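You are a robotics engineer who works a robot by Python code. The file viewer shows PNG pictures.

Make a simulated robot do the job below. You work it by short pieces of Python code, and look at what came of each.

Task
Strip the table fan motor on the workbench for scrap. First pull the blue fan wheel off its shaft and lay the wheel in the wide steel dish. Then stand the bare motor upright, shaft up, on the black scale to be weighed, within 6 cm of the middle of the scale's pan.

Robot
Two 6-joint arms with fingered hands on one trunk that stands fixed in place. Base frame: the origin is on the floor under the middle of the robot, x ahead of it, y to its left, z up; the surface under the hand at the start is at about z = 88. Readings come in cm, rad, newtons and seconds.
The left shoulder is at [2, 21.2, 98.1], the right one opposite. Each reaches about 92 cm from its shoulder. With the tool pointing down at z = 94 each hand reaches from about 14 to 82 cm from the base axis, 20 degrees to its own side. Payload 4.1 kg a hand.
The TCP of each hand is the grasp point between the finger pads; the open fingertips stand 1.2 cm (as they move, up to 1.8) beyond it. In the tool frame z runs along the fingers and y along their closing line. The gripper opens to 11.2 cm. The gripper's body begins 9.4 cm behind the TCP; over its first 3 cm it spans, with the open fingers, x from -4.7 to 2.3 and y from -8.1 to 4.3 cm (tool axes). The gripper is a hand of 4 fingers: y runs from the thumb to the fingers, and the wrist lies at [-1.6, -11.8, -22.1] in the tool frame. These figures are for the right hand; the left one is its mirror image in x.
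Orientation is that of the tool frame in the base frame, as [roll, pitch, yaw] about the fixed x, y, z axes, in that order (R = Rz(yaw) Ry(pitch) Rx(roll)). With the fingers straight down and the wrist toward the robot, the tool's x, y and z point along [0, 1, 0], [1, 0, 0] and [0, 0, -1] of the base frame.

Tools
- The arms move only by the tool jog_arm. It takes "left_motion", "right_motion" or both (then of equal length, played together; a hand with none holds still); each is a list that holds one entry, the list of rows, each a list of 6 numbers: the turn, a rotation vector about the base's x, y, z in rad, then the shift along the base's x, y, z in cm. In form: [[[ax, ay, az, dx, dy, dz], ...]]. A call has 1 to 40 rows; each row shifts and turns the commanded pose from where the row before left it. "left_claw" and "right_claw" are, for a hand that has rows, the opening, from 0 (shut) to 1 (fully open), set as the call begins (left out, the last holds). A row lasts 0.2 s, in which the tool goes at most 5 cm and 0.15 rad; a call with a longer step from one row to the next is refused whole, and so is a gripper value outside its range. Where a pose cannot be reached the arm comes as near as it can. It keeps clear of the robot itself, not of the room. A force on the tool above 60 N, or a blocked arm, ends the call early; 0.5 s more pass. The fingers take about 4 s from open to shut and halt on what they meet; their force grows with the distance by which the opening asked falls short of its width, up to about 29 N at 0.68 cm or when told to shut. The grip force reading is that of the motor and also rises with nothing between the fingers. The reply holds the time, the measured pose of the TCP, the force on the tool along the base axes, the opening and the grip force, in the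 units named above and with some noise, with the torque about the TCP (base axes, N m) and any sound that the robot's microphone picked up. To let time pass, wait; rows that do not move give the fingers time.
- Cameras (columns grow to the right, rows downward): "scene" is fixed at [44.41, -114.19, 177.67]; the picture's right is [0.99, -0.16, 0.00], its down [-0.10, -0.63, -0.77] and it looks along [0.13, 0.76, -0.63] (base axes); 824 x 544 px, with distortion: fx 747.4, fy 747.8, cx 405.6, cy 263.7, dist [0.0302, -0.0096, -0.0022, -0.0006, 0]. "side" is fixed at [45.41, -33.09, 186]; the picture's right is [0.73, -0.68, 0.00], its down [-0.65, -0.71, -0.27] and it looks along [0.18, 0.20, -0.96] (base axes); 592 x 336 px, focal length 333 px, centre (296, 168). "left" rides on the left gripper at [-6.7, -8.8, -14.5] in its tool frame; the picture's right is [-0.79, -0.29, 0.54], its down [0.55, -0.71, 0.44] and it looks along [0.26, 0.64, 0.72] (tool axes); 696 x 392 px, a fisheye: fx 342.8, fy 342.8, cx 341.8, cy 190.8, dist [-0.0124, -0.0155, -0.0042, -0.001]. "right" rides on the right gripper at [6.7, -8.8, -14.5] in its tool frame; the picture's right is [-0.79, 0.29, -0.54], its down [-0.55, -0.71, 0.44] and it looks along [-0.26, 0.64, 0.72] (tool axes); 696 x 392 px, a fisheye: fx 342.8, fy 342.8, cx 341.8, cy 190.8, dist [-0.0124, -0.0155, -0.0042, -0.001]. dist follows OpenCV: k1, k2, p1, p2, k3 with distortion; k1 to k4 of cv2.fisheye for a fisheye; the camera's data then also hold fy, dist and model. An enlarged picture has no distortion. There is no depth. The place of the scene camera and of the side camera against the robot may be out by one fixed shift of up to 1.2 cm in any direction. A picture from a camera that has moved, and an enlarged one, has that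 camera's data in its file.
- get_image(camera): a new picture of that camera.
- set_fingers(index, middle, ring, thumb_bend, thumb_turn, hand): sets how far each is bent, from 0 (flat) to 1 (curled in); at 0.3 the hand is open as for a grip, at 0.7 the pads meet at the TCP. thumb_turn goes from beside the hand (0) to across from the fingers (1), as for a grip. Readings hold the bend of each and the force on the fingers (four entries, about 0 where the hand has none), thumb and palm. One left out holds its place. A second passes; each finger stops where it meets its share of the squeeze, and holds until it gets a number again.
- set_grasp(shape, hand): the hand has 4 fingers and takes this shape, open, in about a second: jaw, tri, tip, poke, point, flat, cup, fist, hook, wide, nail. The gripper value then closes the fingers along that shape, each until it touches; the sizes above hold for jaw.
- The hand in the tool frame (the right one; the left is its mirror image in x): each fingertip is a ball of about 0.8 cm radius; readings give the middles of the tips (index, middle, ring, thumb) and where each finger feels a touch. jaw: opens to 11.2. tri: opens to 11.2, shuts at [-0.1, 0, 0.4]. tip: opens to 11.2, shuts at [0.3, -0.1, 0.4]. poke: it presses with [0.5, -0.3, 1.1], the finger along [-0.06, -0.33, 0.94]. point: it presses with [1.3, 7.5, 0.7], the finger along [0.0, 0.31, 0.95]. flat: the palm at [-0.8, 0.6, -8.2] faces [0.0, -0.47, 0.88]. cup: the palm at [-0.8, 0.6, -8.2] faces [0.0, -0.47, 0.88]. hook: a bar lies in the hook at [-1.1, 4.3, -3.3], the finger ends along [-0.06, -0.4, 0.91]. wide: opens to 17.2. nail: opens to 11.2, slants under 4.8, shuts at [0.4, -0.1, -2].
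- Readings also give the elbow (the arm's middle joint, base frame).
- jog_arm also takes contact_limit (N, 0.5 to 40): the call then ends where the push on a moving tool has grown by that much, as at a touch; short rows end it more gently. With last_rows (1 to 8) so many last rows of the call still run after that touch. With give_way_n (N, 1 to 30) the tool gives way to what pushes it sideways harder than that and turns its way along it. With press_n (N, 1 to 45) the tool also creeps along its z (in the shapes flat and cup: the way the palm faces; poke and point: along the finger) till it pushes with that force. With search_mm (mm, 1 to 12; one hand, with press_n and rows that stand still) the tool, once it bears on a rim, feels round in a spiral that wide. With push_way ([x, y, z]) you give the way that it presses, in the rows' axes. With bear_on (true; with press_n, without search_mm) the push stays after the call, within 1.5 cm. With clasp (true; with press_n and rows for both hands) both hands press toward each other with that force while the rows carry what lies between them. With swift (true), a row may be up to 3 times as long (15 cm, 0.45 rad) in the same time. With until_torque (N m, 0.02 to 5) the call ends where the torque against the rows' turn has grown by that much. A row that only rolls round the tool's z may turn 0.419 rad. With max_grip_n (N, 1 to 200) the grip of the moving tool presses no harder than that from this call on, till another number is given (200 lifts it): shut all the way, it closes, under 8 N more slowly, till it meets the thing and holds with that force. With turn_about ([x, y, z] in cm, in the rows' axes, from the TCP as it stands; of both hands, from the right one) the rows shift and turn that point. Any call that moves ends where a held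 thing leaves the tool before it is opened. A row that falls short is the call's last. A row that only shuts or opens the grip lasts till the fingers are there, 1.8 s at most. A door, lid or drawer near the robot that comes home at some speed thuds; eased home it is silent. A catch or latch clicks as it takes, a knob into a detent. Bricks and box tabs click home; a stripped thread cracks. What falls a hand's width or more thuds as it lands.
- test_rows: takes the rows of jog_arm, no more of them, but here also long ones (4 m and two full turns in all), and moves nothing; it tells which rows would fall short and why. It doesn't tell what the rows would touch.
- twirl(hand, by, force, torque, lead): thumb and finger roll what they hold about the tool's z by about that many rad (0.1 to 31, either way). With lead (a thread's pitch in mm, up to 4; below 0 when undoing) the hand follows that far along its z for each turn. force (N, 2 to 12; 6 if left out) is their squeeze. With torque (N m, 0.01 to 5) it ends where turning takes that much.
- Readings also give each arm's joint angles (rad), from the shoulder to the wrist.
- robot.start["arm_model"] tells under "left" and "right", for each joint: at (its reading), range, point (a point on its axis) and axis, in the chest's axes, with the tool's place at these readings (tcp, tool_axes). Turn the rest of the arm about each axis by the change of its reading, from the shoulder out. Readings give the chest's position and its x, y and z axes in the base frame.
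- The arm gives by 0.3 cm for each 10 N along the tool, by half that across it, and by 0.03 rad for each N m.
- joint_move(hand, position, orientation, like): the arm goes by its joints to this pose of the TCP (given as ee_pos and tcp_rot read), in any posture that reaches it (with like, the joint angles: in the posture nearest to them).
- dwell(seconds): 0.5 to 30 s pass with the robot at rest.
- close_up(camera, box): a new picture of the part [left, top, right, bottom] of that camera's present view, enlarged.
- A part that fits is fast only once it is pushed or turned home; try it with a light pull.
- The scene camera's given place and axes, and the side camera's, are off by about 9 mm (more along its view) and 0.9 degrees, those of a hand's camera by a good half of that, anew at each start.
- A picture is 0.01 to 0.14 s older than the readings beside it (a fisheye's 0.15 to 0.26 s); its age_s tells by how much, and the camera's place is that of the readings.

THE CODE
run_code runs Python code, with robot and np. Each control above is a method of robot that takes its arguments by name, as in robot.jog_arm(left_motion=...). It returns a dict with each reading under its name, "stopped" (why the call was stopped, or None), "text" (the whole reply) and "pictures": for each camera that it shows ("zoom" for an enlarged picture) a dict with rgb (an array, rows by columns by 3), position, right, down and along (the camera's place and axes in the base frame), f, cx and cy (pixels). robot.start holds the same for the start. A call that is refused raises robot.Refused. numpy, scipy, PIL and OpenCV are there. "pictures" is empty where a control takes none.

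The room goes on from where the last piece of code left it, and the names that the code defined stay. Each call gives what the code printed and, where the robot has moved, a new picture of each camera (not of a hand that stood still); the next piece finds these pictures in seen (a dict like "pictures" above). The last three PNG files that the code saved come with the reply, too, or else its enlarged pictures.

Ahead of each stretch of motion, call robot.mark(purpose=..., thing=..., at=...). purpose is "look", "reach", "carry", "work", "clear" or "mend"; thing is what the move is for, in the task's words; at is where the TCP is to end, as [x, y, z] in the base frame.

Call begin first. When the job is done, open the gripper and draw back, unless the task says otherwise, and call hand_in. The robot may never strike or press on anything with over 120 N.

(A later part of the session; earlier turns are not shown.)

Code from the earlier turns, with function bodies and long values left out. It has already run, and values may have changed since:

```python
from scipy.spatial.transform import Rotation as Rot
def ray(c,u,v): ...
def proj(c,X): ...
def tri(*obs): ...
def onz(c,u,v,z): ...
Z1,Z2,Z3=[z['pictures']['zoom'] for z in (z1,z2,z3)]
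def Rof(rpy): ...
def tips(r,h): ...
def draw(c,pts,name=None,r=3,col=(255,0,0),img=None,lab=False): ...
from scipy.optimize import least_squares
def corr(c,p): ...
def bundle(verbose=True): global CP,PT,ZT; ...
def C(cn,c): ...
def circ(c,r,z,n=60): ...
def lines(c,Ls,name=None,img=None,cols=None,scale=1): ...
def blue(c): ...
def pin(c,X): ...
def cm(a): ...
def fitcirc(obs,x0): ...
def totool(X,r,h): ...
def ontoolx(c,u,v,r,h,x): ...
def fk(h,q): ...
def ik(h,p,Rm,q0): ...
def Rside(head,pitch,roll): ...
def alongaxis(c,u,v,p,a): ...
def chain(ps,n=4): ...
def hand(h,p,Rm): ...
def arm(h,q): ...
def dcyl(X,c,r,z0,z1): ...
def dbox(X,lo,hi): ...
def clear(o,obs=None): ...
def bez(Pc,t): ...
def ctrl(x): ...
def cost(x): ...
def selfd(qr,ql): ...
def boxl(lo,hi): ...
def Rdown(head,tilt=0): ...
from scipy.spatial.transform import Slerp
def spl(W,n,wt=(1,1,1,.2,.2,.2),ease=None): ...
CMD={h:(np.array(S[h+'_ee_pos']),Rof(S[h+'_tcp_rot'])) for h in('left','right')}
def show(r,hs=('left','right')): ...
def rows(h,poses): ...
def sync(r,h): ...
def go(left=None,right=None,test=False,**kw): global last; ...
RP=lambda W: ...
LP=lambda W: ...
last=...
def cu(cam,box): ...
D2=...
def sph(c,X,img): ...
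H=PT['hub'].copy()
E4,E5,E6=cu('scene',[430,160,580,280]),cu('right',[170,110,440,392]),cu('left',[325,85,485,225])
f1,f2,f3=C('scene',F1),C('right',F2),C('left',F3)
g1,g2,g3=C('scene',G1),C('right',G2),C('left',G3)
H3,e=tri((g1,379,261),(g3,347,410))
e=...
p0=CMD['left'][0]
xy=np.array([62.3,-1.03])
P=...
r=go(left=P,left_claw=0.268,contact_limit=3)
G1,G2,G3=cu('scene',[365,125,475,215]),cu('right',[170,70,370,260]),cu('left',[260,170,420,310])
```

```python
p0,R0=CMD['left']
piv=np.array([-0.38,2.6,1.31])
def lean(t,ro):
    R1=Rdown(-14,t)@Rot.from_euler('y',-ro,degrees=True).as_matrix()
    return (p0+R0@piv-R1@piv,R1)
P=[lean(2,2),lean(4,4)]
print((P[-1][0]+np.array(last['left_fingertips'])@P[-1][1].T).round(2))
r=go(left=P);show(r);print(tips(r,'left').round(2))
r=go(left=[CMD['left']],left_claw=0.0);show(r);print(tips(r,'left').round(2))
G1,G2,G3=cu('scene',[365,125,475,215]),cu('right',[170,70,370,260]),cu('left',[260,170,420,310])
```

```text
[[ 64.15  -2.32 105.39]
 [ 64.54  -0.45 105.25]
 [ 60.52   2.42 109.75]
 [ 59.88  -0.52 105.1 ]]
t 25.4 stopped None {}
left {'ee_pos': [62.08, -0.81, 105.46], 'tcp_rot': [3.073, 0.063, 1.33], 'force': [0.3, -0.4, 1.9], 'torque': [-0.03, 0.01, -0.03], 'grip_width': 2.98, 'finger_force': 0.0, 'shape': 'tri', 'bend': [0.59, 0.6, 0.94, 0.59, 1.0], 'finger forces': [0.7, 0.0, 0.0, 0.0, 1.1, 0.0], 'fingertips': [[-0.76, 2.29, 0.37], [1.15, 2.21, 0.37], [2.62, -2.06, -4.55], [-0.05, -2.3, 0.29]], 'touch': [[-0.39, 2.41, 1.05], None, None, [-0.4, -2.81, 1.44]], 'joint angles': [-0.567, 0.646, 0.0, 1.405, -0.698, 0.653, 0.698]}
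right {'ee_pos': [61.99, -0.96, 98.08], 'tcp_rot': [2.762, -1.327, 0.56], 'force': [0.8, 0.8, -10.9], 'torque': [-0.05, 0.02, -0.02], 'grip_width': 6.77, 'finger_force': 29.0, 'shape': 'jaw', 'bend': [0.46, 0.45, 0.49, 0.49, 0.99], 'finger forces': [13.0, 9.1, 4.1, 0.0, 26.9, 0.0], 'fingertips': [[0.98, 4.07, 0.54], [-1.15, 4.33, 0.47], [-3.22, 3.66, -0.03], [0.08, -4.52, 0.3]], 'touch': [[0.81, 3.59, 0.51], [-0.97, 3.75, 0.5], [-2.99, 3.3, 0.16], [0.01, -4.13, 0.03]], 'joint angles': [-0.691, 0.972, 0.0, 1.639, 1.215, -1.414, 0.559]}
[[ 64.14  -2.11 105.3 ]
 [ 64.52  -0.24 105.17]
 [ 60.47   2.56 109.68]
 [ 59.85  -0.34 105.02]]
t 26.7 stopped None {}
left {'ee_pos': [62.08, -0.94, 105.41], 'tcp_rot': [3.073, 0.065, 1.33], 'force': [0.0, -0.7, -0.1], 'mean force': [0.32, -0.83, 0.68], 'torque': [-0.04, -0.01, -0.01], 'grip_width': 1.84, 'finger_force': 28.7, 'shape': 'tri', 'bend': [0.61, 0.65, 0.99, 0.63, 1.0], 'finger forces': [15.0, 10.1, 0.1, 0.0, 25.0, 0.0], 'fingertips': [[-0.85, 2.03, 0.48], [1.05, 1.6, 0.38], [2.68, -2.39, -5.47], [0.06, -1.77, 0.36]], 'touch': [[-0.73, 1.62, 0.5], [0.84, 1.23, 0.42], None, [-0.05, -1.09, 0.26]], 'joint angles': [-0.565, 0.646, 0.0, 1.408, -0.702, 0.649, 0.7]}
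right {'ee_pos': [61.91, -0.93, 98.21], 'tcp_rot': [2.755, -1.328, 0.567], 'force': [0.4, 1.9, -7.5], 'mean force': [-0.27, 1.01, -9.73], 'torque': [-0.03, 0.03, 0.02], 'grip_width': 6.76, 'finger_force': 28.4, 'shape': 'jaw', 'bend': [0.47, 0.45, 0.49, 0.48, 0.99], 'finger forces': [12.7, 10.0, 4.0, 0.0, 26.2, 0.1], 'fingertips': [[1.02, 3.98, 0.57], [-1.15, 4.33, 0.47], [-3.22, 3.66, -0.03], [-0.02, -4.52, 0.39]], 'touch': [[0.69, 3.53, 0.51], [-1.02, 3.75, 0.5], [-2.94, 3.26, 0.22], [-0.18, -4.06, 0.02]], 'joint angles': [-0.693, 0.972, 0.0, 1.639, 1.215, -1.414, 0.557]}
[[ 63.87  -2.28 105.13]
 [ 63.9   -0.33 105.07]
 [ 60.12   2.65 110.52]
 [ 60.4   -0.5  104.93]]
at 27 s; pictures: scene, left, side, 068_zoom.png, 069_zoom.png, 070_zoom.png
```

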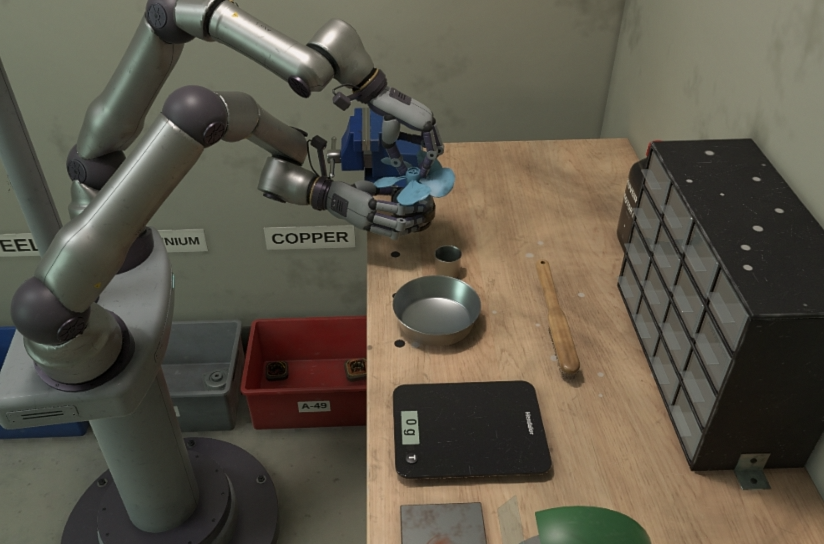

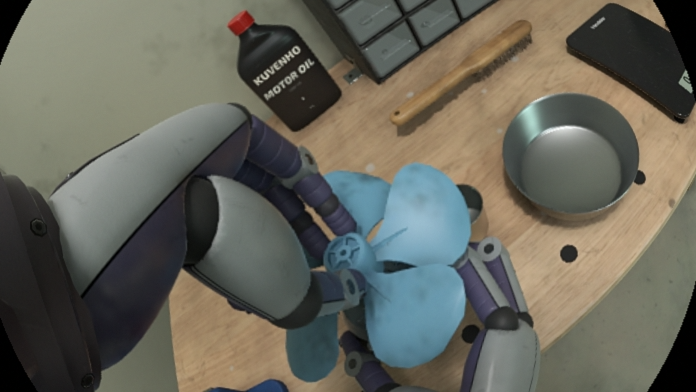

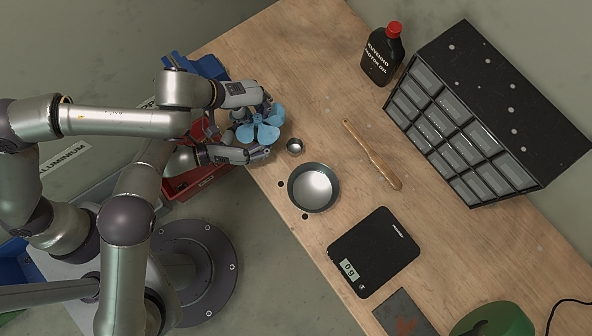

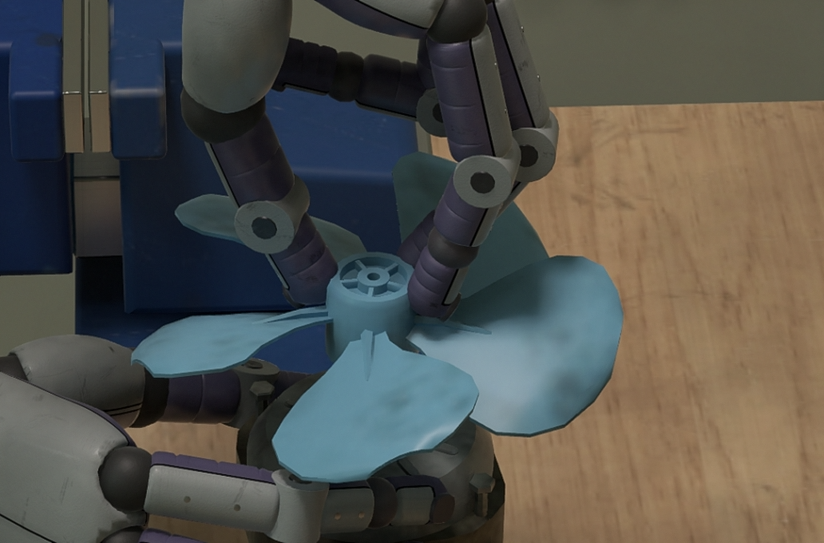

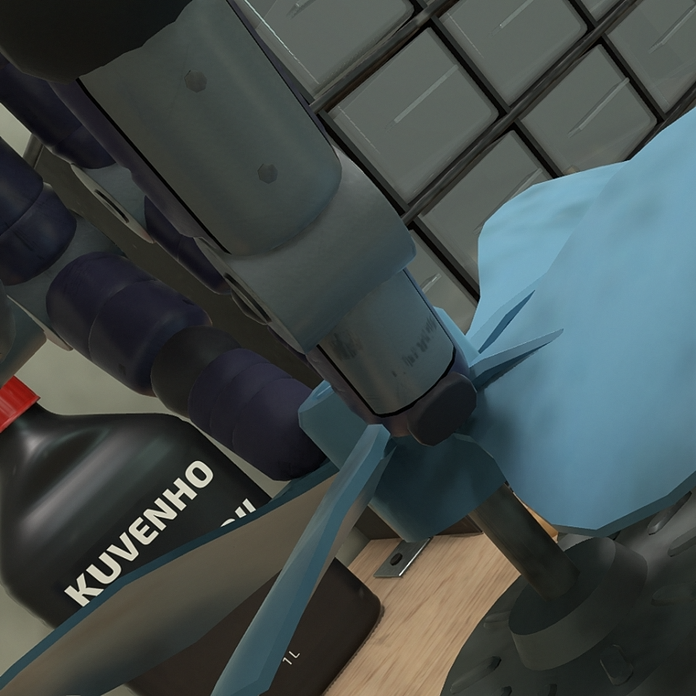

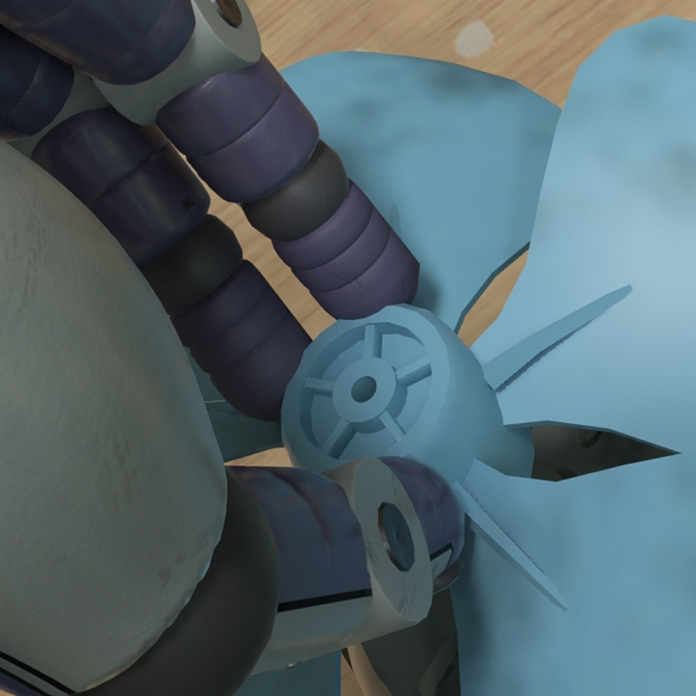

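```python
G4=cu('right',[170,110,440,392])
```

```text
at 27 s; pictures: 072_zoom.png
```

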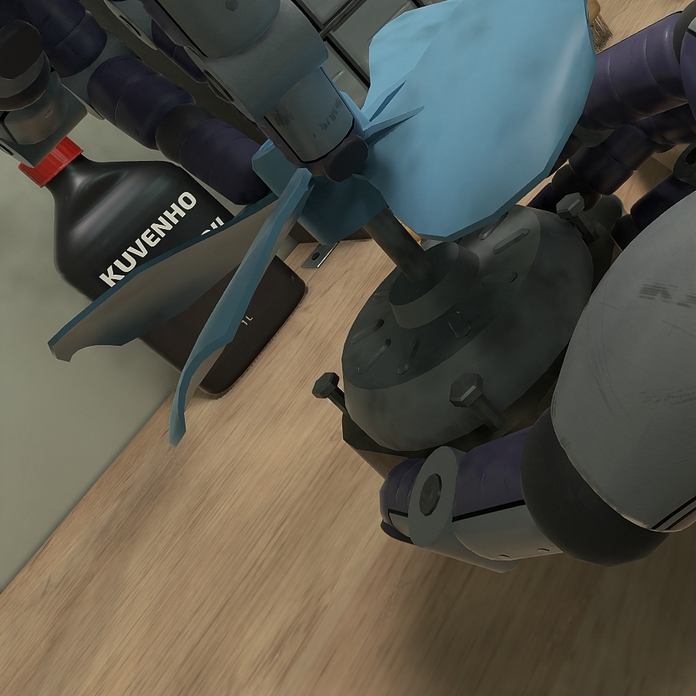

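```python
e5,d2,g4=C('right',E5),C('right',D2),C('right',G4)
ref={'A':((563,190),PT['boltA']),'B':((457,391),PT['boltB']),'D':((322,379),PT['boltD'])}
for n,a,b,c in (('rib',(407,106),(368,242),(376,386)),('t1',(161,466),(177,544),(180,563)),('t2',(37,355),(51,461),(92,418))):
    X,e=tri((e5,*a),(d2,*b),(C('left',Z3),*c));print(n,X,e);ref[n]=(a,X)
MP={}
for n,(uv,X) in ref.items():
    o,d=ray(e5,*uv);MP[n]=o+d*((X-o)@d)-[H[0],H[1],ZT]
MP['hub']=np.array([0,0,H[2]-ZT])
def fitpose(obs,x0):
    def f(x):
        Rm=Rot.from_rotvec(x[:3]).as_matrix();r=[]
        for n,c,u,v,w in obs:
            o,d=ray(c,u,v);W=Rm@MP[n]+x[3:]-o;r+=list(w*(W-d*(W@d)))
        return r
    s=least_squares(f,x0);return Rot.from_rotvec(s.x[:3]).as_matrix(),s.x[3:],np.abs(s.fun).max()
obs=[(n,g4,*uv,1) for n,uv in dict(A=(569,203),B=(467,387),D=(326,383),rib=(423,107),t1=(175,449),t2=(48,344)).items()]
Rm_,tm_,e=fitpose(obs,[0,0,0.1,62,-1,94.2]);AX=Rm_[:,2];print(AX.round(3),tm_.round(2),e,(Rm_@MP['hub']+tm_).round(2))
print(tri((C('scene',G1),374,276),(C('left',G3),363,389)))
```

```text
rib [78.22 -2.52 98.33] [0.15, 0.11, 0.09]
t1 [80.24  4.47 97.42] [0.13, 0.18, 0.2]
t2 [85.29  3.32 99.22] [0.12, 0.14, 0.06]
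[ 0.002 -0.05   0.999] [62.2  -0.61 93.71] 0.0818198667066099 [ 62.22  -1.18 105.04]
(array([ 62.35,  -1.19, 105.12]), [0.06, 0.06])
at 27 s; pictures: none, as the robot has not moved
```

```python
AX=np.array([0.005,-0.045,1]);AX/=np.linalg.norm(AX)
p0,R0=CMD['left'];PG=p0.copy()
robot.mark(purpose='work',thing='blue fan wheel',at=[float(x) for x in (p0+AX*4.5).round(1)])
r=go(left=[(p0+AX*d,R0) for d in (0.2,0.45,0.7,0.95,1.2)]);show(r)
G1,G2,G3=cu('scene',[355,110,485,240]),cu('right',[150,70,440,392]),cu('left',[260,170,420,310])
```

```text
t 28.1 stopped None {}
left {'ee_pos': [62.15, -0.92, 106.02], 'tcp_rot': [3.079, 0.064, 1.328], 'force': [1.1, -3.0, -11.4], 'torque': [-0.02, -0.05, -0.02], 'grip_width': 1.79, 'finger_force': 28.9, 'shape': 'tri', 'bend': [0.61, 0.65, 1.0, 0.63, 1.0], 'finger forces': [12.8, 10.2, 0.0, 0.1, 22.1, 0.1], 'fingertips': [[-0.85, 2.03, 0.48], [1.05, 1.6, 0.38], [2.75, -2.52, -6.16], [-0.03, -1.62, 0.32]], 'touch': [[-0.72, 1.64, 0.61], [0.76, 1.18, 0.38], None, [-0.13, -1.1, 0.29]], 'joint angles': [-0.572, 0.649, 0.0, 1.375, -0.677, 0.679, 0.674]}
right {'ee_pos': [61.88, -0.85, 98.59], 'tcp_rot': [2.73, -1.33, 0.591], 'force': [-0.7, 2.0, 3.1], 'torque': [-0.17, -0.02, 0.02], 'grip_width': 6.81, 'finger_force': 29.4, 'shape': 'jaw', 'bend': [0.46, 0.45, 0.49, 0.47, 0.98], 'finger forces': [14.6, 9.9, 2.7, 0.1, 26.5, 0.0], 'fingertips': [[1.02, 3.98, 0.57], [-1.15, 4.33, 0.47], [-3.2, 3.67, 0.06], [0.17, -4.46, 0.27]], 'touch': [[0.74, 3.56, 0.51], [-1.01, 3.8, 0.48], [-2.95, 3.15, 0.23], [0.08, -3.97, 0.08]], 'joint angles': [-0.696, 0.967, 0.0, 1.639, 1.213, -1.419, 0.553]}
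at 28 s; pictures: scene, right, left, side, 074_zoom.png, 075_zoom.png, 076_zoom.png
```

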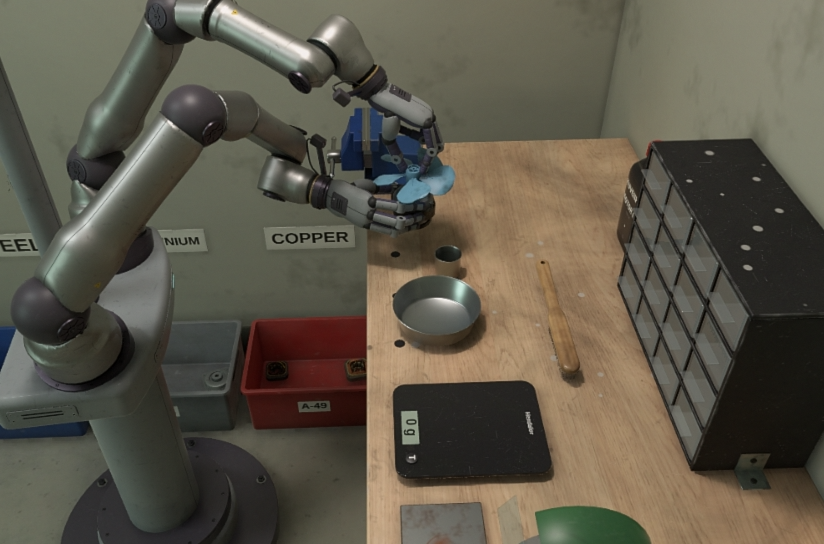

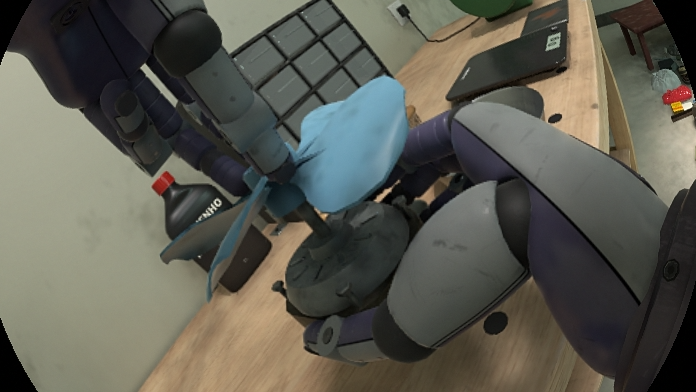

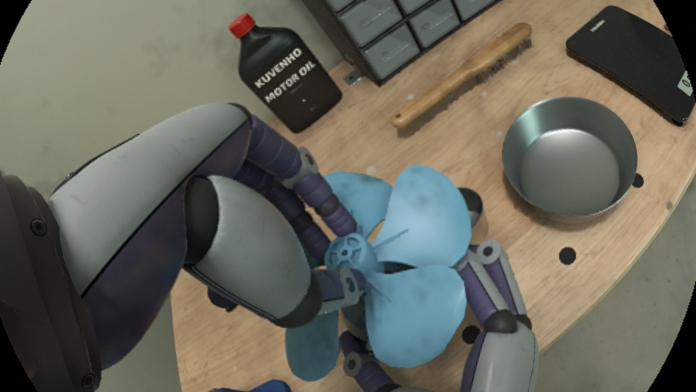

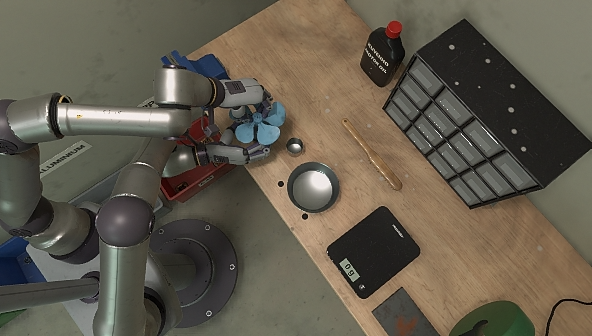

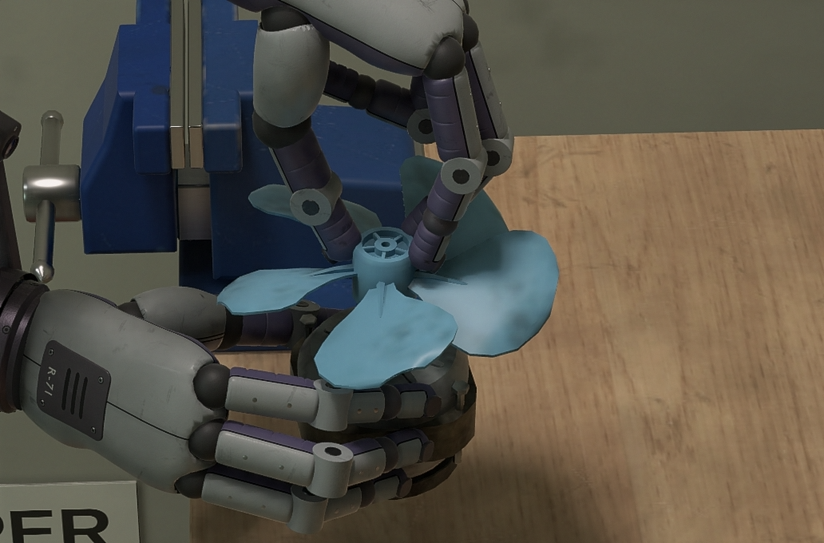

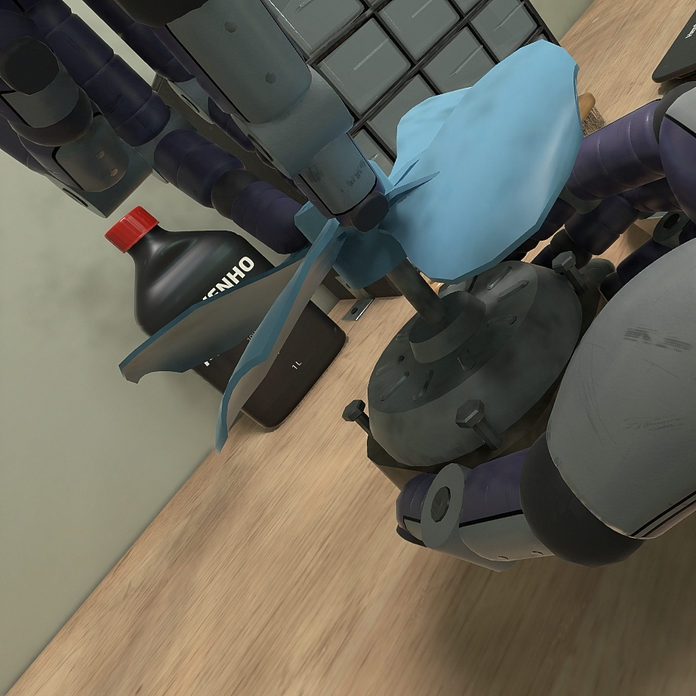

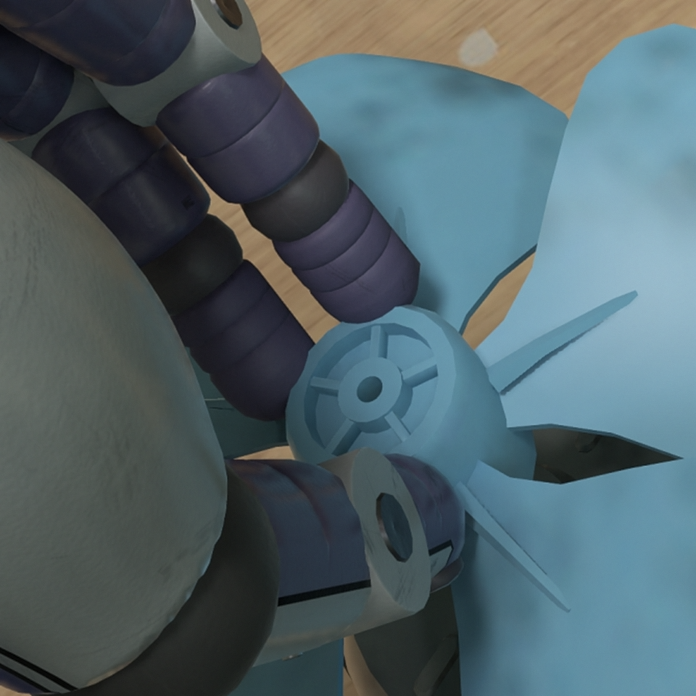

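```python
p0,R0=CMD['left']
r=go(left=[(p0+AX*d+np.array([0.03,-0.35,0])*min(1,d/0.6),R0) for d in (0.3,0.6,0.9,1.2)]);show(r)
G1,G2,G3=cu('scene',[355,110,485,240]),cu('right',[150,70,440,392]),cu('left',[260,170,420,310])
```

```text
t 29.0 stopped stopped in row 4 (left hand): the held thing left the tool; the commanded pose is now the measured one {}
left {'ee_pos': [62.09, -1.27, 107.61], 'tcp_rot': [3.073, 0.065, 1.33], 'force': [-0.1, 0.2, 0.5], 'torque': [0.01, 0.0, -0.01], 'grip_width': 0.99, 'finger_force': 0.0, 'shape': 'tri', 'bend': [0.68, 0.7, 0.96, 0.68, 1.0], 'finger forces': [0.0, 0.0, 0.0, 0.0, 0.0, 0.0], 'fingertips': [[-0.69, 1.21, 0.28], [1.08, 0.85, 0.2], [2.74, -2.39, -5.13], [-0.1, -0.43, 0.02]], 'joint angles': [-0.586, 0.653, 0.0, 1.321, -0.651, 0.723, 0.646]}
right {'ee_pos': [61.94, -0.87, 98.12], 'tcp_rot': [2.759, -1.328, 0.56], 'force': [0.3, 0.6, -9.5], 'torque': [0.0, 0.04, -0.01], 'grip_width': 6.8, 'finger_force': 28.4, 'shape': 'jaw', 'bend': [0.47, 0.44, 0.48, 0.47, 1.0], 'finger forces': [12.2, 10.9, 7.2, 0.0, 26.8, 0.0], 'fingertips': [[1.05, 3.92, 0.52], [-1.12, 4.35, 0.38], [-3.26, 3.89, 0.03], [-0.07, -4.54, 0.26]], 'touch': [[0.72, 3.52, 0.54], [-0.98, 3.88, 0.55], [-2.71, 3.46, -0.01], [-0.22, -4.01, 0.12]], 'joint angles': [-0.691, 0.972, 0.0, 1.641, 1.215, -1.414, 0.559]}
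at 29 s; pictures: scene, right, left, side, 079_zoom.png, 080_zoom.png, 081_zoom.png
```

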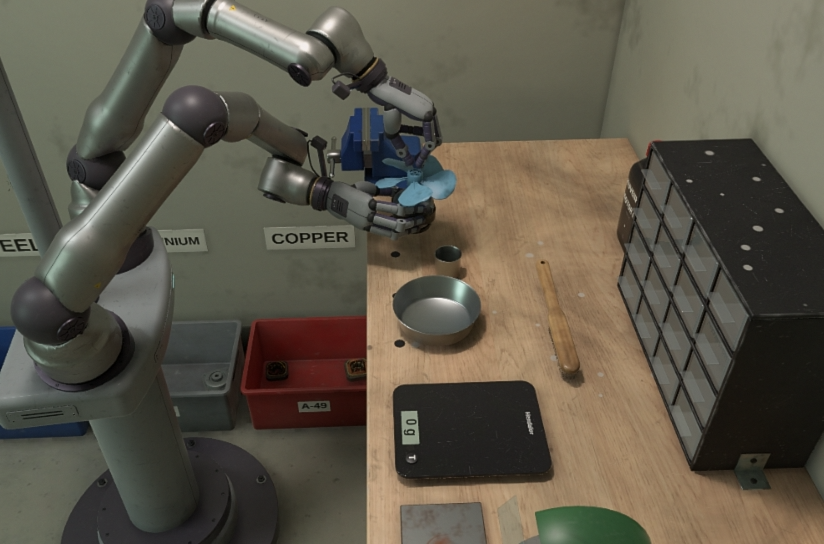

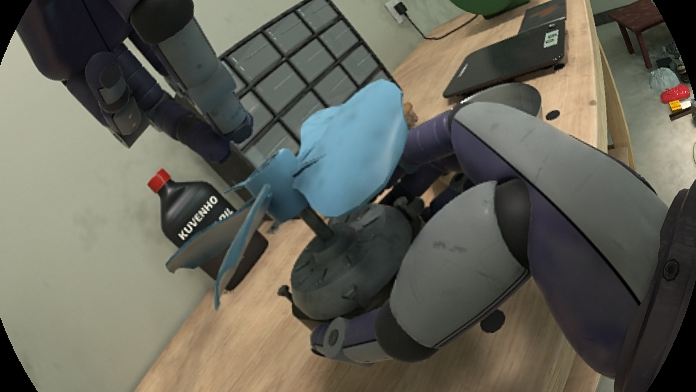

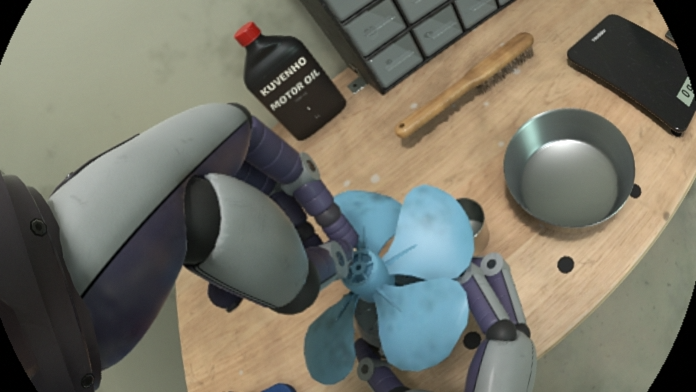

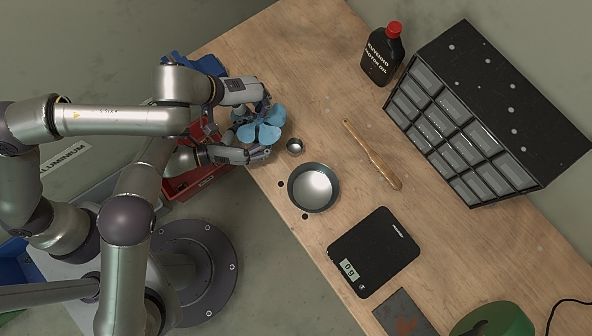

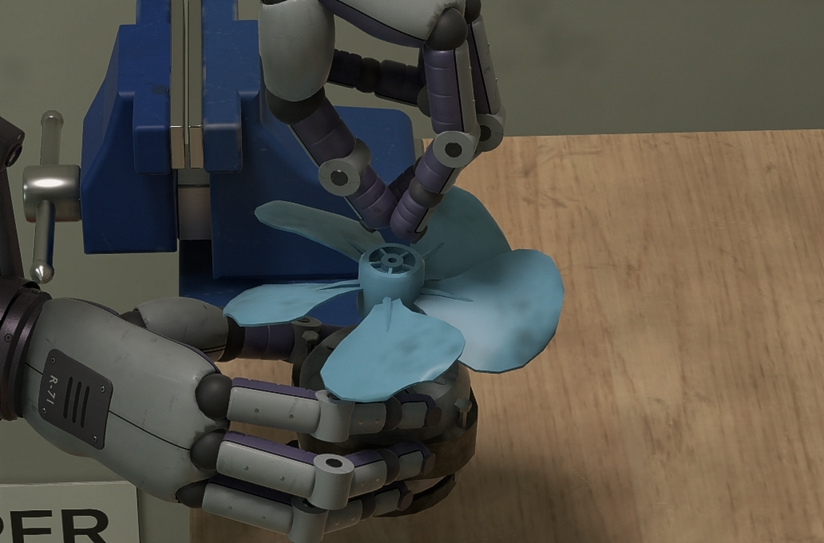

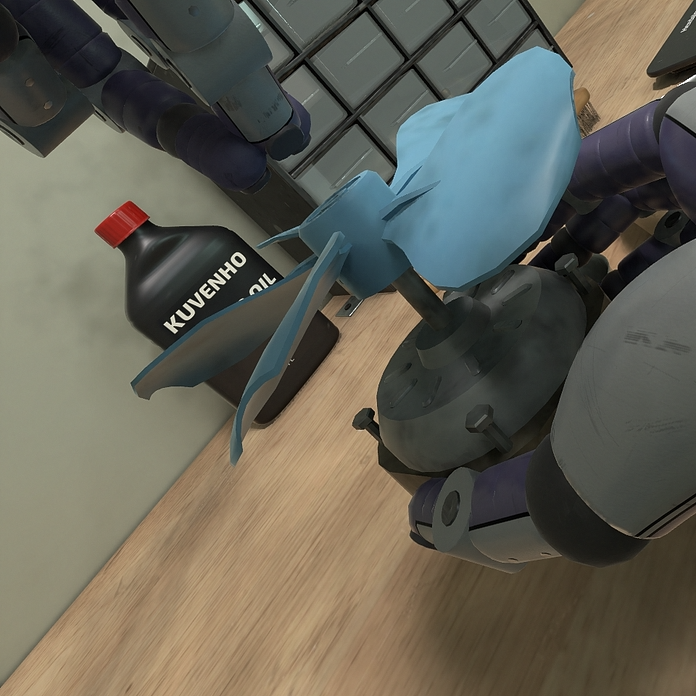

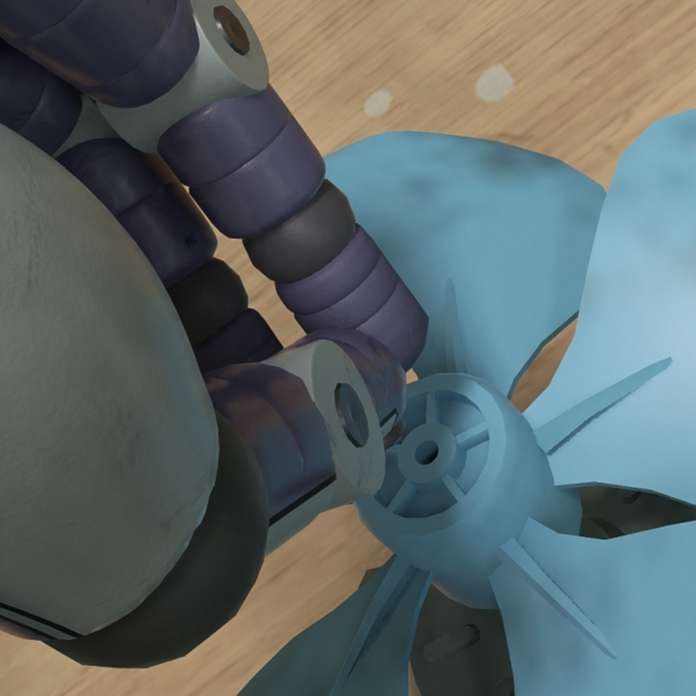

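```python
K1,K2,K3=G1,G2,G3
K4=cu('right',[170,110,440,392]);K5=cu('right',[215,130,345,260]);K6=cu('scene',[365,145,470,245])
```

```text
at 29 s; pictures: 083_zoom.png, 084_zoom.png, 085_zoom.png
```

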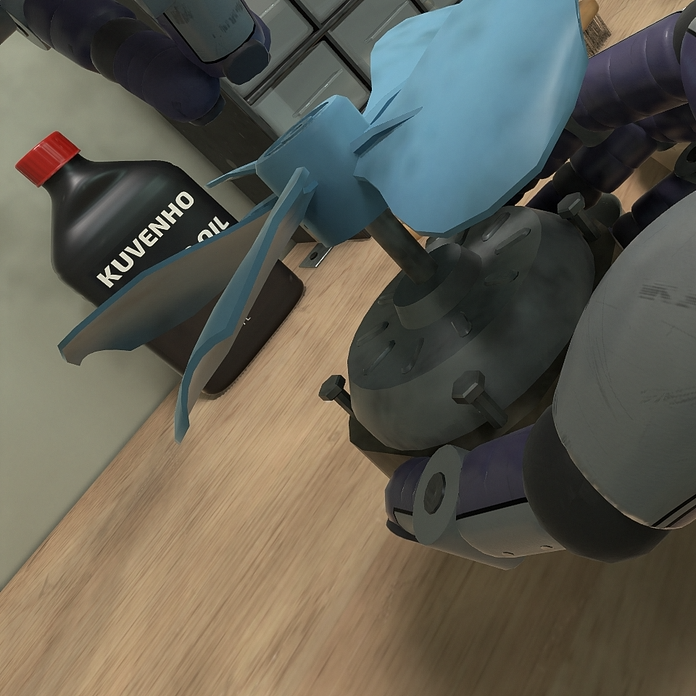

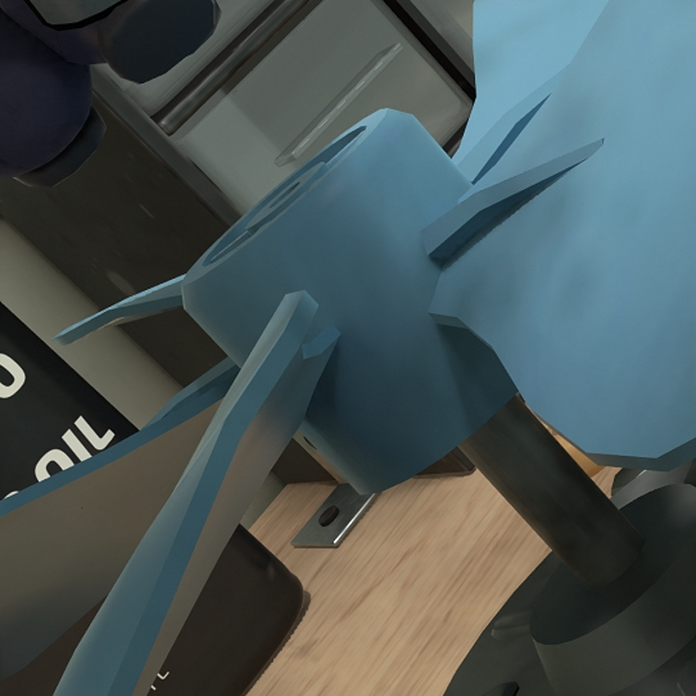

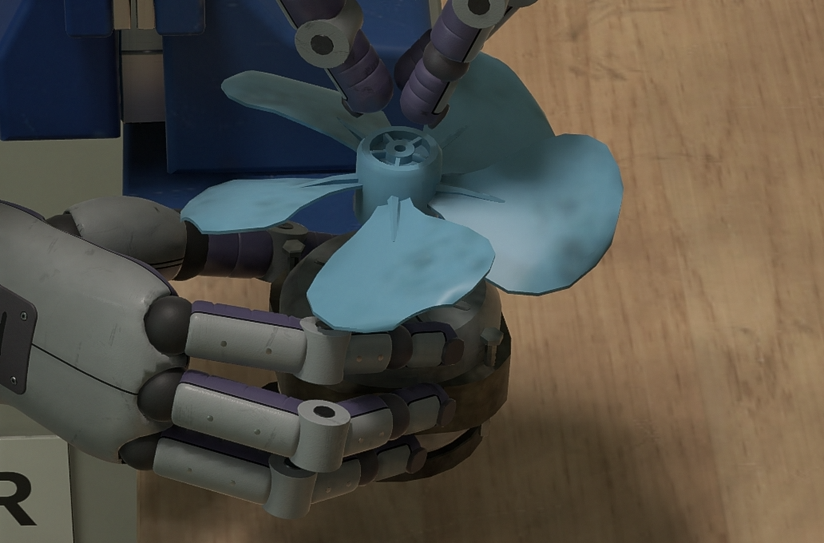

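```python
k3,k4,k6=C('left',K3),C('right',K4),C('scene',K6)
e4=C('scene',E4);O=np.array([H[0],H[1],ZT])
def addmp(n,c,uv,X):
    o,d=ray(c,*uv);MP[n]=o+d*((np.array(X)-o)@d)-O
addmp('sB',e4,(389,227),PT['boltB']);addmp('sC',e4,(546,303),[84.7,-5.9,93.3]);addmp('shub',e4,(479,149),H)
addmp('rhub',e5,(280,124),H);addmp('root',e5,(339,144),H+[-1.3,0.1,-1.08])
WH={'rib','t1','t2','hub','shub','rhub','root'}
def fitpose2(obs,x0):
    def f(x):
        Rm=Rot.from_rotvec(x[:3]).as_matrix();r=[]
        for n,c,u,v,w in obs:
            m=MP[n]
            if n in WH: m=Rot.from_euler('z',x[7]).apply(m)+[0,0,x[6]]
            o,d=ray(c,u,v);W=Rm@m+x[3:6]-o;r+=list(w*(W-d*(W@d)))
        return r
    s=least_squares(f,x0);return Rot.from_rotvec(s.x[:3]).as_matrix(),s.x[3:6],s.x[6:],np.abs(s.fun).max()
obs=[(n,k4,*uv,1) for n,uv in dict(A=(570,203),B=(468,383),D=(332,386),rib=(419,110),t1=(179,445),t2=(57,346),rhub=(297,128),root=(352,144)).items()]
obs+=[('sB',k6,293,244,.5),('sC',k6,492,335,.5),('shub',k6,401,148,.5),('hub',k3,427,452,.3)]
Rm_,tm_,wv,e=fitpose2(obs,[0,0,0.1,62,-1,94.2,0,0]);print('axis',Rm_[:,2].round(3),'base',tm_.round(2),'wheel',wv.round(3),e,'yaw',np.degrees(Rot.from_matrix(Rm_).as_rotvec()).round(1))
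H4=Rm_@(MP['hub']+[0,0,wv[0]])+tm_;print(H4.round(2),tri((k6,401,148),(k3,427,452),(k4,297,128)))
```

```text
axis [ 0.027 -0.048  0.999] base [62.19 -0.82 93.42] wheel [ 0.058 -0.014] 0.08899039113165941 yaw [2.8 1.3 8.1]
[ 62.49  -1.37 104.81] (array([ 62.61,  -1.48, 104.95]), [0.04, 0.07, 0.04])
at 29 s; pictures: none, as the robot has not moved
```

```python
from scipy.spatial import ConvexHull
hi=[(1.3,0.33,-1.0),(2.2,0.6,-0.9),(2.76,1.0,-0.65),(3.25,1.73,-0.35),(3.76,2.35,-0.08),(4.4,2.96,0.08),(5.1,3.3,0.1),(6.4,2.6,-0.4),(7.2,0.8,-1.1)]
pts=[]
for u,v,z in hi:
    pts+=[(u,v,z),(u,v+0.08,z-0.14),(u,-v,-2.8-z),(u,-v-0.08,-2.66-z)]
pts+=[(1.3,0,-1.08),(3.6,0,-1.1)]
hull=ConvexHull(np.array(pts));SP=[]
for s_ in hull.simplices:
    a,b,c=hull.points[s_];n=int(max(np.linalg.norm(a-b),np.linalg.norm(a-c))/0.04)+1
    i,j=np.meshgrid(np.arange(n+1),np.arange(n+1));m=i+j<=n
    SP.append(a+np.outer(i[m]/n,b-a)+np.outer(j[m]/n,c-a))
SP=np.vstack(SP);SP=SP[np.hypot(SP[:,0],SP[:,1])<5]
SP5=np.vstack([Rot.from_euler('z',41+72*k,degrees=True).apply(SP) for k in range(5)])
# height map of the blades' hulls
gs=0.05;N=201;HM=np.full((N,N),-9.)
ii=np.round(SP5[:,:2]/gs).astype(int)+100;np.maximum.at(HM,(ii[:,0],ii[:,1]),SP5[:,2])
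rng=np.random.default_rng(0);U=rng.normal(size=(1500,3));U/=np.linalg.norm(U,axis=1)[:,None]
def fing(slant,rad,sgn,nb,na):
    s=np.radians(slant);ax=np.array([0,-sgn*np.sin(s),np.cos(s)]);out=np.array([0,sgn*np.cos(s),np.sin(s)])
    P=[U*rad-ax*t for t in (0,0.5,1.0)]
    P.append(np.array([ax*a+out*nb+np.array([x*w,0,0]) for a,w in((na,.36),(na-.2,.47),(na-.4,.5),(na-.6,.5),(na-.9,.45)) for x in np.linspace(-1,1,9)]))
    return np.vstack(P)
FG=[fing(30,.74,1,.76,.66),fing(47,.78,1,.8,.62),fing(31,.85,-1,1.0,.72)];FR=[.74,.78,.85];FX=[-0.8,1.1,-0.03]
def depths(head,tilt,roll,xo,gap=0.0):
    Rm=Rdown(head,tilt)@Rot.from_euler('y',-roll,degrees=True).as_matrix();R0=Rdown(head);o=[];an=[]
    for F,rad,x,sg in zip(FG,FR,FX,(1,1,-1)):
        rr=1.33+rad+gap;xx=x*np.cos(np.radians(roll))-xo
        c=R0@[xx,sg*np.sqrt(max(rr*rr-xx*xx,0.01)),0];W=F@Rm.T+c
        k=np.clip(np.round(W[:,:2]/gs).astype(int)+100,0,200)
        o.append(-(HM[k[:,0],k[:,1]]-W[:,2]).max());an.append(np.degrees(np.arctan2(c[1],c[0]))%72)
    return np.array(o),np.array(an)
print('last pinch',[a.round(2) for a in depths(-14,4,1,-0.25,-0.2)],'T2',[a.round(2) for a in depths(-14,2.5,0,0.2,0.1)],'T1',[a.round(2) for a in depths(-23,2.5,0,0.2,0.3)])
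res=[]
for hd in range(-40,-5,2):
  for ro in (-12,-6,0,6,12):
    for tl in (-6,0,6):
      for xo in (-0.2,0,0.15,0.3,0.5):
        d,a=depths(hd,tl,ro,xo,-0.15);res.append((d.min(),hd,ro,tl,xo,d.round(2),a.round()))
res.sort(key=lambda x:-x[0])
for x in res[:15]: print(x)
print()
for hd in range(-34,-12,2): print(hd,[depths(hd,0,0,0.1,g)[0].round(2) for g in (0.3,0,-0.2)])
```

```text
last pinch [array([-0.04,  0.18,  0.19]), array([40.9 , 30.97, 15.62])] T2 [array([ 0.12, -0.07,  0.07]), array([30.56, 10.03, 27.79])] T1 [array([ 0.26, -0.36,  0.3 ]), array([24.04, 70.93, 18.32])]
(np.float64(0.17989688932456016), -20, -12, 6, 0, array([0.18, 0.26, 0.31]), array([28., 13., 17.]))
(np.float64(0.17038262849617702), -20, 6, 6, 0, array([0.18, 0.17, 0.19]), array([28., 14., 17.]))
(np.float64(0.1700338283080961), -20, -6, 6, 0, array([0.17, 0.25, 0.23]), array([28., 14., 17.]))
(np.float64(0.16926367863004044), -20, 0, 6, 0, array([0.17, 0.17, 0.19]), array([27., 14., 17.]))
(np.float64(0.15734405398498819), -18, 12, 6, 0, array([0.16, 0.18, 0.16]), array([30., 15., 19.]))
(np.float64(0.15355097174825394), -20, -12, 0, 0, array([0.15, 0.22, 0.33]), array([28., 13., 17.]))
(np.float64(0.1520068541011944), -16, -12, 0, 0.15, array([0.15, 0.18, 0.16]), array([27., 12., 25.]))
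(np.float64(0.14885214164831095), -22, -6, -6, 0, array([0.15, 0.16, 0.37]), array([26., 12., 15.]))
(np.float64(0.14830952048262858), -22, -12, 0, 0, array([0.18, 0.15, 0.39]), array([26., 11., 15.]))
(np.float64(0.14744571493119563), -18, -12, 0, 0.15, array([0.19, 0.15, 0.22]), array([25., 10., 23.]))
(np.float64(0.14710876499438108), -20, 6, 0, 0, array([0.15, 0.18, 0.25]), array([28., 14., 17.]))
(np.float64(0.14348922707156508), -20, 6, -6, 0, array([0.14, 0.21, 0.32]), array([28., 14., 17.]))
(np.float64(0.14339867031179732), -20, -6, 0, 0, array([0.14, 0.28, 0.3 ]), array([28., 14., 17.]))
(np.float64(0.14308336853242687), -18, 6, 6, 0, array([0.15, 0.25, 0.14]), array([30., 16., 19.]))
(np.float64(0.14238676948456652), -18, -6, 6, 0, array([0.14, 0.46, 0.19]), array([30., 16., 19.]))

-34 [array([ 0.41, -0.4 , -0.64]), array([ 0.42, -0.28, -0.54]), array([ 0.31, -0.19, -0.37])]
-32 [array([ 0.38, -0.38, -0.49]), array([ 0.39, -0.27, -0.4 ]), array([ 0.4 , -0.18, -0.33])]
-30 [array([ 0.35, -0.37, -0.37]), array([ 0.33, -0.25, -0.29]), array([ 0.35, -0.16, -0.16])]
-28 [array([ 0.3 , -0.37,  0.06]), array([ 0.3 , -0.24,  0.13]), array([ 0.32, -0.08,  0.22])]
-26 [array([ 0.26, -0.36,  0.21]), array([ 0.28, -0.23,  0.25]), array([ 0.28, -0.05,  0.34])]
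-24 [array([ 0.22, -0.34,  0.35]), array([ 0.24, -0.14,  0.35]), array([ 0.24, -0.01,  0.3 ])]
-22 [array([ 0.18, -0.34,  0.34]), array([ 0.2 , -0.13,  0.29]), array([0.23, 0.04, 0.24])]
-20 [array([ 0.14, -0.32,  0.29]), array([ 0.17, -0.07,  0.24]), array([0.2 , 0.13, 0.21])]
-18 [array([ 0.1 , -0.23,  0.25]), array([ 0.14, -0.02,  0.2 ]), array([0.15, 0.18, 0.17])]
-16 [array([ 0.07, -0.17,  0.21]), array([0.1 , 0.05, 0.15]), array([0.12, 0.33, 0.13])]
-14 [array([ 0.04, -0.1 ,  0.17]), array([0.06, 0.32, 0.11]), array([0.1 , 0.37, 0.09])]
at 29 s; pictures: none, as the robot has not moved
```

```python
def fing(slant,rad,sgn,nb,na):
    s=np.radians(slant);ax=np.array([0,-sgn*np.sin(s),np.cos(s)]);out=np.array([0,sgn*np.cos(s),np.sin(s)])
    P=[U*rad]+[U[:400]*rad-ax*t for t in (0.3,0.6,0.9,1.3,1.7,2.2)]
    P.append(np.array([ax*a+out*nb+np.array([x*w,0,0]) for a,w in((na,.36),(na-.2,.47),(na-.4,.5),(na-.6,.5),(na-.9,.45)) for x in np.linspace(-1,1,9)]))
    return np.vstack(P)
FG=[fing(30,.74,1,.76,.66),fing(47,.78,1,.8,.62),fing(31,.85,-1,1.0,.72)]
def two(head,tilt,roll,xo,gap=0.0,f=0):
    Rm=Rdown(head,tilt)@Rot.from_euler('y',-roll,degrees=True).as_matrix();R0=Rdown(head);o=[];an=[];cs=[]
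    for i,sg in((f,1),(2,-1)):
        rr=1.33+FR[i]+gap;xx=FX[i]*np.cos(np.radians(roll))-xo;yy=sg*np.sqrt(max(rr*rr-xx*xx,0.01))
        c=R0@[xx,yy,0];W=FG[i]@Rm.T+c
        k=np.clip(np.round(W[:,:2]/gs).astype(int)+100,0,200)
        o.append(-(HM[k[:,0],k[:,1]]-W[:,2]).max());an.append(np.degrees(np.arctan2(c[1],c[0])));cs.append((Rm@[FX[i],yy,0.42 if sg>0 else 0.35])[2])
    o=np.array(o);cs=np.array(cs);z=(-o-cs).max()
    return -(z+cs),np.array(an),o
for ro in (-45,-35,-25,-15,0,15,30):
    res=[]
    for hd in range(-76,-4,2):
        for tl in (-10,-5,0,5,10):
            for xo in (-1.1,-0.9,-0.7,-0.4,-0.1,0.1,0.3):
                d,a,o=two(hd,tl,ro,xo,-0.1);res.append((round(d.min(),2),hd,ro,tl,xo,d.round(2),(a%72).round(),round((a[1]-a[0])%360)))
    res.sort(key=lambda x:-x[0])
    for x in [y for y in res if y[-1]<180][:2]+[y for y in res if y[-1]>180][:2]: print(*x)
```

```text
0.45 -66 -45 10 -0.9 [0.45 0.53] [16. 17.] 145
0.41 -64 -45 10 -0.9 [0.41 0.49] [18. 19.] 145
0.23 -20 -45 10 0.3 [0.23 0.31] [26. 25.] 215
0.18 -18 -45 10 0.3 [0.18 0.26] [28. 27.] 215
0.37 -64 -35 5 -0.9 [0.54 0.37] [15. 19.] 148
0.34 -62 -35 5 -0.9 [0.5  0.34] [17. 21.] 148
0.26 -22 -35 10 0.3 [0.26 0.42] [21. 23.] 218
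0.22 -20 -35 10 0.3 [0.22 0.38] [23. 25.] 218
0.36 -62 -25 5 -1.1 [0.42 0.36] [21. 15.] 138
0.33 -66 -25 5 -0.9 [0.38 0.33] [11. 17.] 150
0.36 -26 -25 5 0.3 [0.42 0.36] [15. 19.] 220
0.33 -24 -25 5 0.3 [0.39 0.33] [17. 21.] 220
0.21 -62 -15 5 -1.1 [0.21 0.27] [20. 15.] 139
0.2 -68 -15 5 -0.9 [0.2  0.27] [ 8. 15.] 152
0.35 -28 -15 5 0.3 [0.35 0.4 ] [11. 17.] 222
0.29 -24 -15 5 0.1 [0.29 0.36] [22. 16.] 210
0.2 -64 0 0 -1.1 [0.27 0.2 ] [17. 13.] 140
0.19 -66 0 0 -1.1 [0.26 0.19] [15. 11.] 140
0.27 -26 0 0 0.3 [0.34 0.27] [12. 19.] 223
0.25 -28 0 0 0.3 [0.32 0.25] [10. 17.] 223
0.25 -64 15 -5 -1.1 [0.44 0.25] [18. 13.] 139
0.21 -62 15 -5 -1.1 [0.4  0.21] [20. 15.] 139
0.27 -26 15 -5 0.3 [0.47 0.27] [13. 19.] 222
0.24 -30 15 0 0.3 [0.24 0.37] [ 9. 15.] 222
0.26 -64 30 -5 -1.1 [0.26 0.26] [20. 13.] 137
0.25 -64 30 -10 -1.1 [0.57 0.25] [20. 13.] 137
0.41 -28 30 -5 0.3 [0.42 0.41] [14. 17.] 219
0.37 -30 30 -5 0.3 [0.37 0.37] [12. 15.] 219
at 29 s; pictures: none, as the robot has not moved
```

```python
pR,RR=CMD['right'];pL,RL=CMD['left'];print(pR,pL)
ax=Rm_[:,2];cor=np.cross(ax,[0,0,1])
robot.mark(purpose='mend',thing='table fan motor',at=[62,-1,92.4])
zs=[97.6,96.3,94.9,93.8,93.2];fr=[0.2,0.5,0.8,1,1]
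P_r=[(np.r_[pR[:2],z],Rot.from_rotvec(cor*f).as_matrix()@RR) for z,f in zip(zs,fr)]
RLn=Rdown(-18,1)@Rot.from_euler('y',-3,degrees=True).as_matrix();sl=Slerp([0,1],Rot.from_matrix([RL,RLn]))
P_l=[(np.r_[pL[:2]+(np.array([62.2,-1.05])-pL[:2])*f,z],sl(f).as_matrix()) for z,f in zip([107.4,106.3,104.9,103.6,102.8],fr)]
r=go(P_l,P_r,left_claw=0.268)
if not r['stopped']:
    r=go(right=[(np.r_[pR[:2],z],P_r[-1][1]) for z in (93.0,92.85,92.7,92.55,92.4,92.25,92.1)],contact_limit=6)
show(r)
K4,K6=cu('right',[170,110,440,392]),cu('scene',[355,165,475,280])
```

```text
[62.  -1.  98.3] [ 62.09  -1.27 107.61]
t 32.4 stopped stopped in row 6 (right hand): the force on the tool changed by as much as was asked; the commanded pose now lies on the row's line, as far along as the tool got {}
left {'ee_pos': [62.15, -1.15, 102.69], 'tcp_rot': [3.122, 0.055, 1.253], 'force': [-0.5, 0.1, 1.0], 'torque': [0.0, 0.02, 0.01], 'grip_width': 2.7, 'finger_force': 0.0, 'shape': 'tri', 'bend': [0.59, 0.59, 0.94, 0.6, 1.0], 'finger forces': [0.1, 0.0, 0.0, 0.0, 0.0, 0.1], 'fingertips': [[-0.83, 2.31, 0.5], [1.12, 2.3, 0.39], [2.68, -2.07, -4.53], [-0.07, -2.4, 0.42]], 'joint angles': [-0.545, 0.693, 0.0, 1.367, -0.593, 0.654, 0.534]}
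right {'ee_pos': [61.96, -1.15, 92.44], 'tcp_rot': [2.542, -1.316, 0.771], 'force': [-1.3, -1.3, -4.8], 'torque': [-0.16, -0.04, -0.01], 'grip_width': 6.85, 'finger_force': 29.2, 'shape': 'jaw', 'bend': [0.47, 0.44, 0.49, 0.47, 0.99], 'finger forces': [13.5, 10.2, 6.4, 0.2, 25.3, 0.0], 'fingertips': [[1.05, 4.02, 0.56], [-1.12, 4.35, 0.38], [-3.26, 3.74, 0.0], [0.08, -4.45, 0.4]], 'touch': [[0.7, 3.65, 0.49], [-1.02, 3.95, 0.52], [-2.72, 3.54, 0.0], [0.01, -3.85, 0.28]], 'joint angles': [-0.661, 1.114, 0.0, 1.641, 1.145, -1.494, 0.667]}
at 32 s; pictures: scene, right, left, side, 088_zoom.png, 089_zoom.png
```

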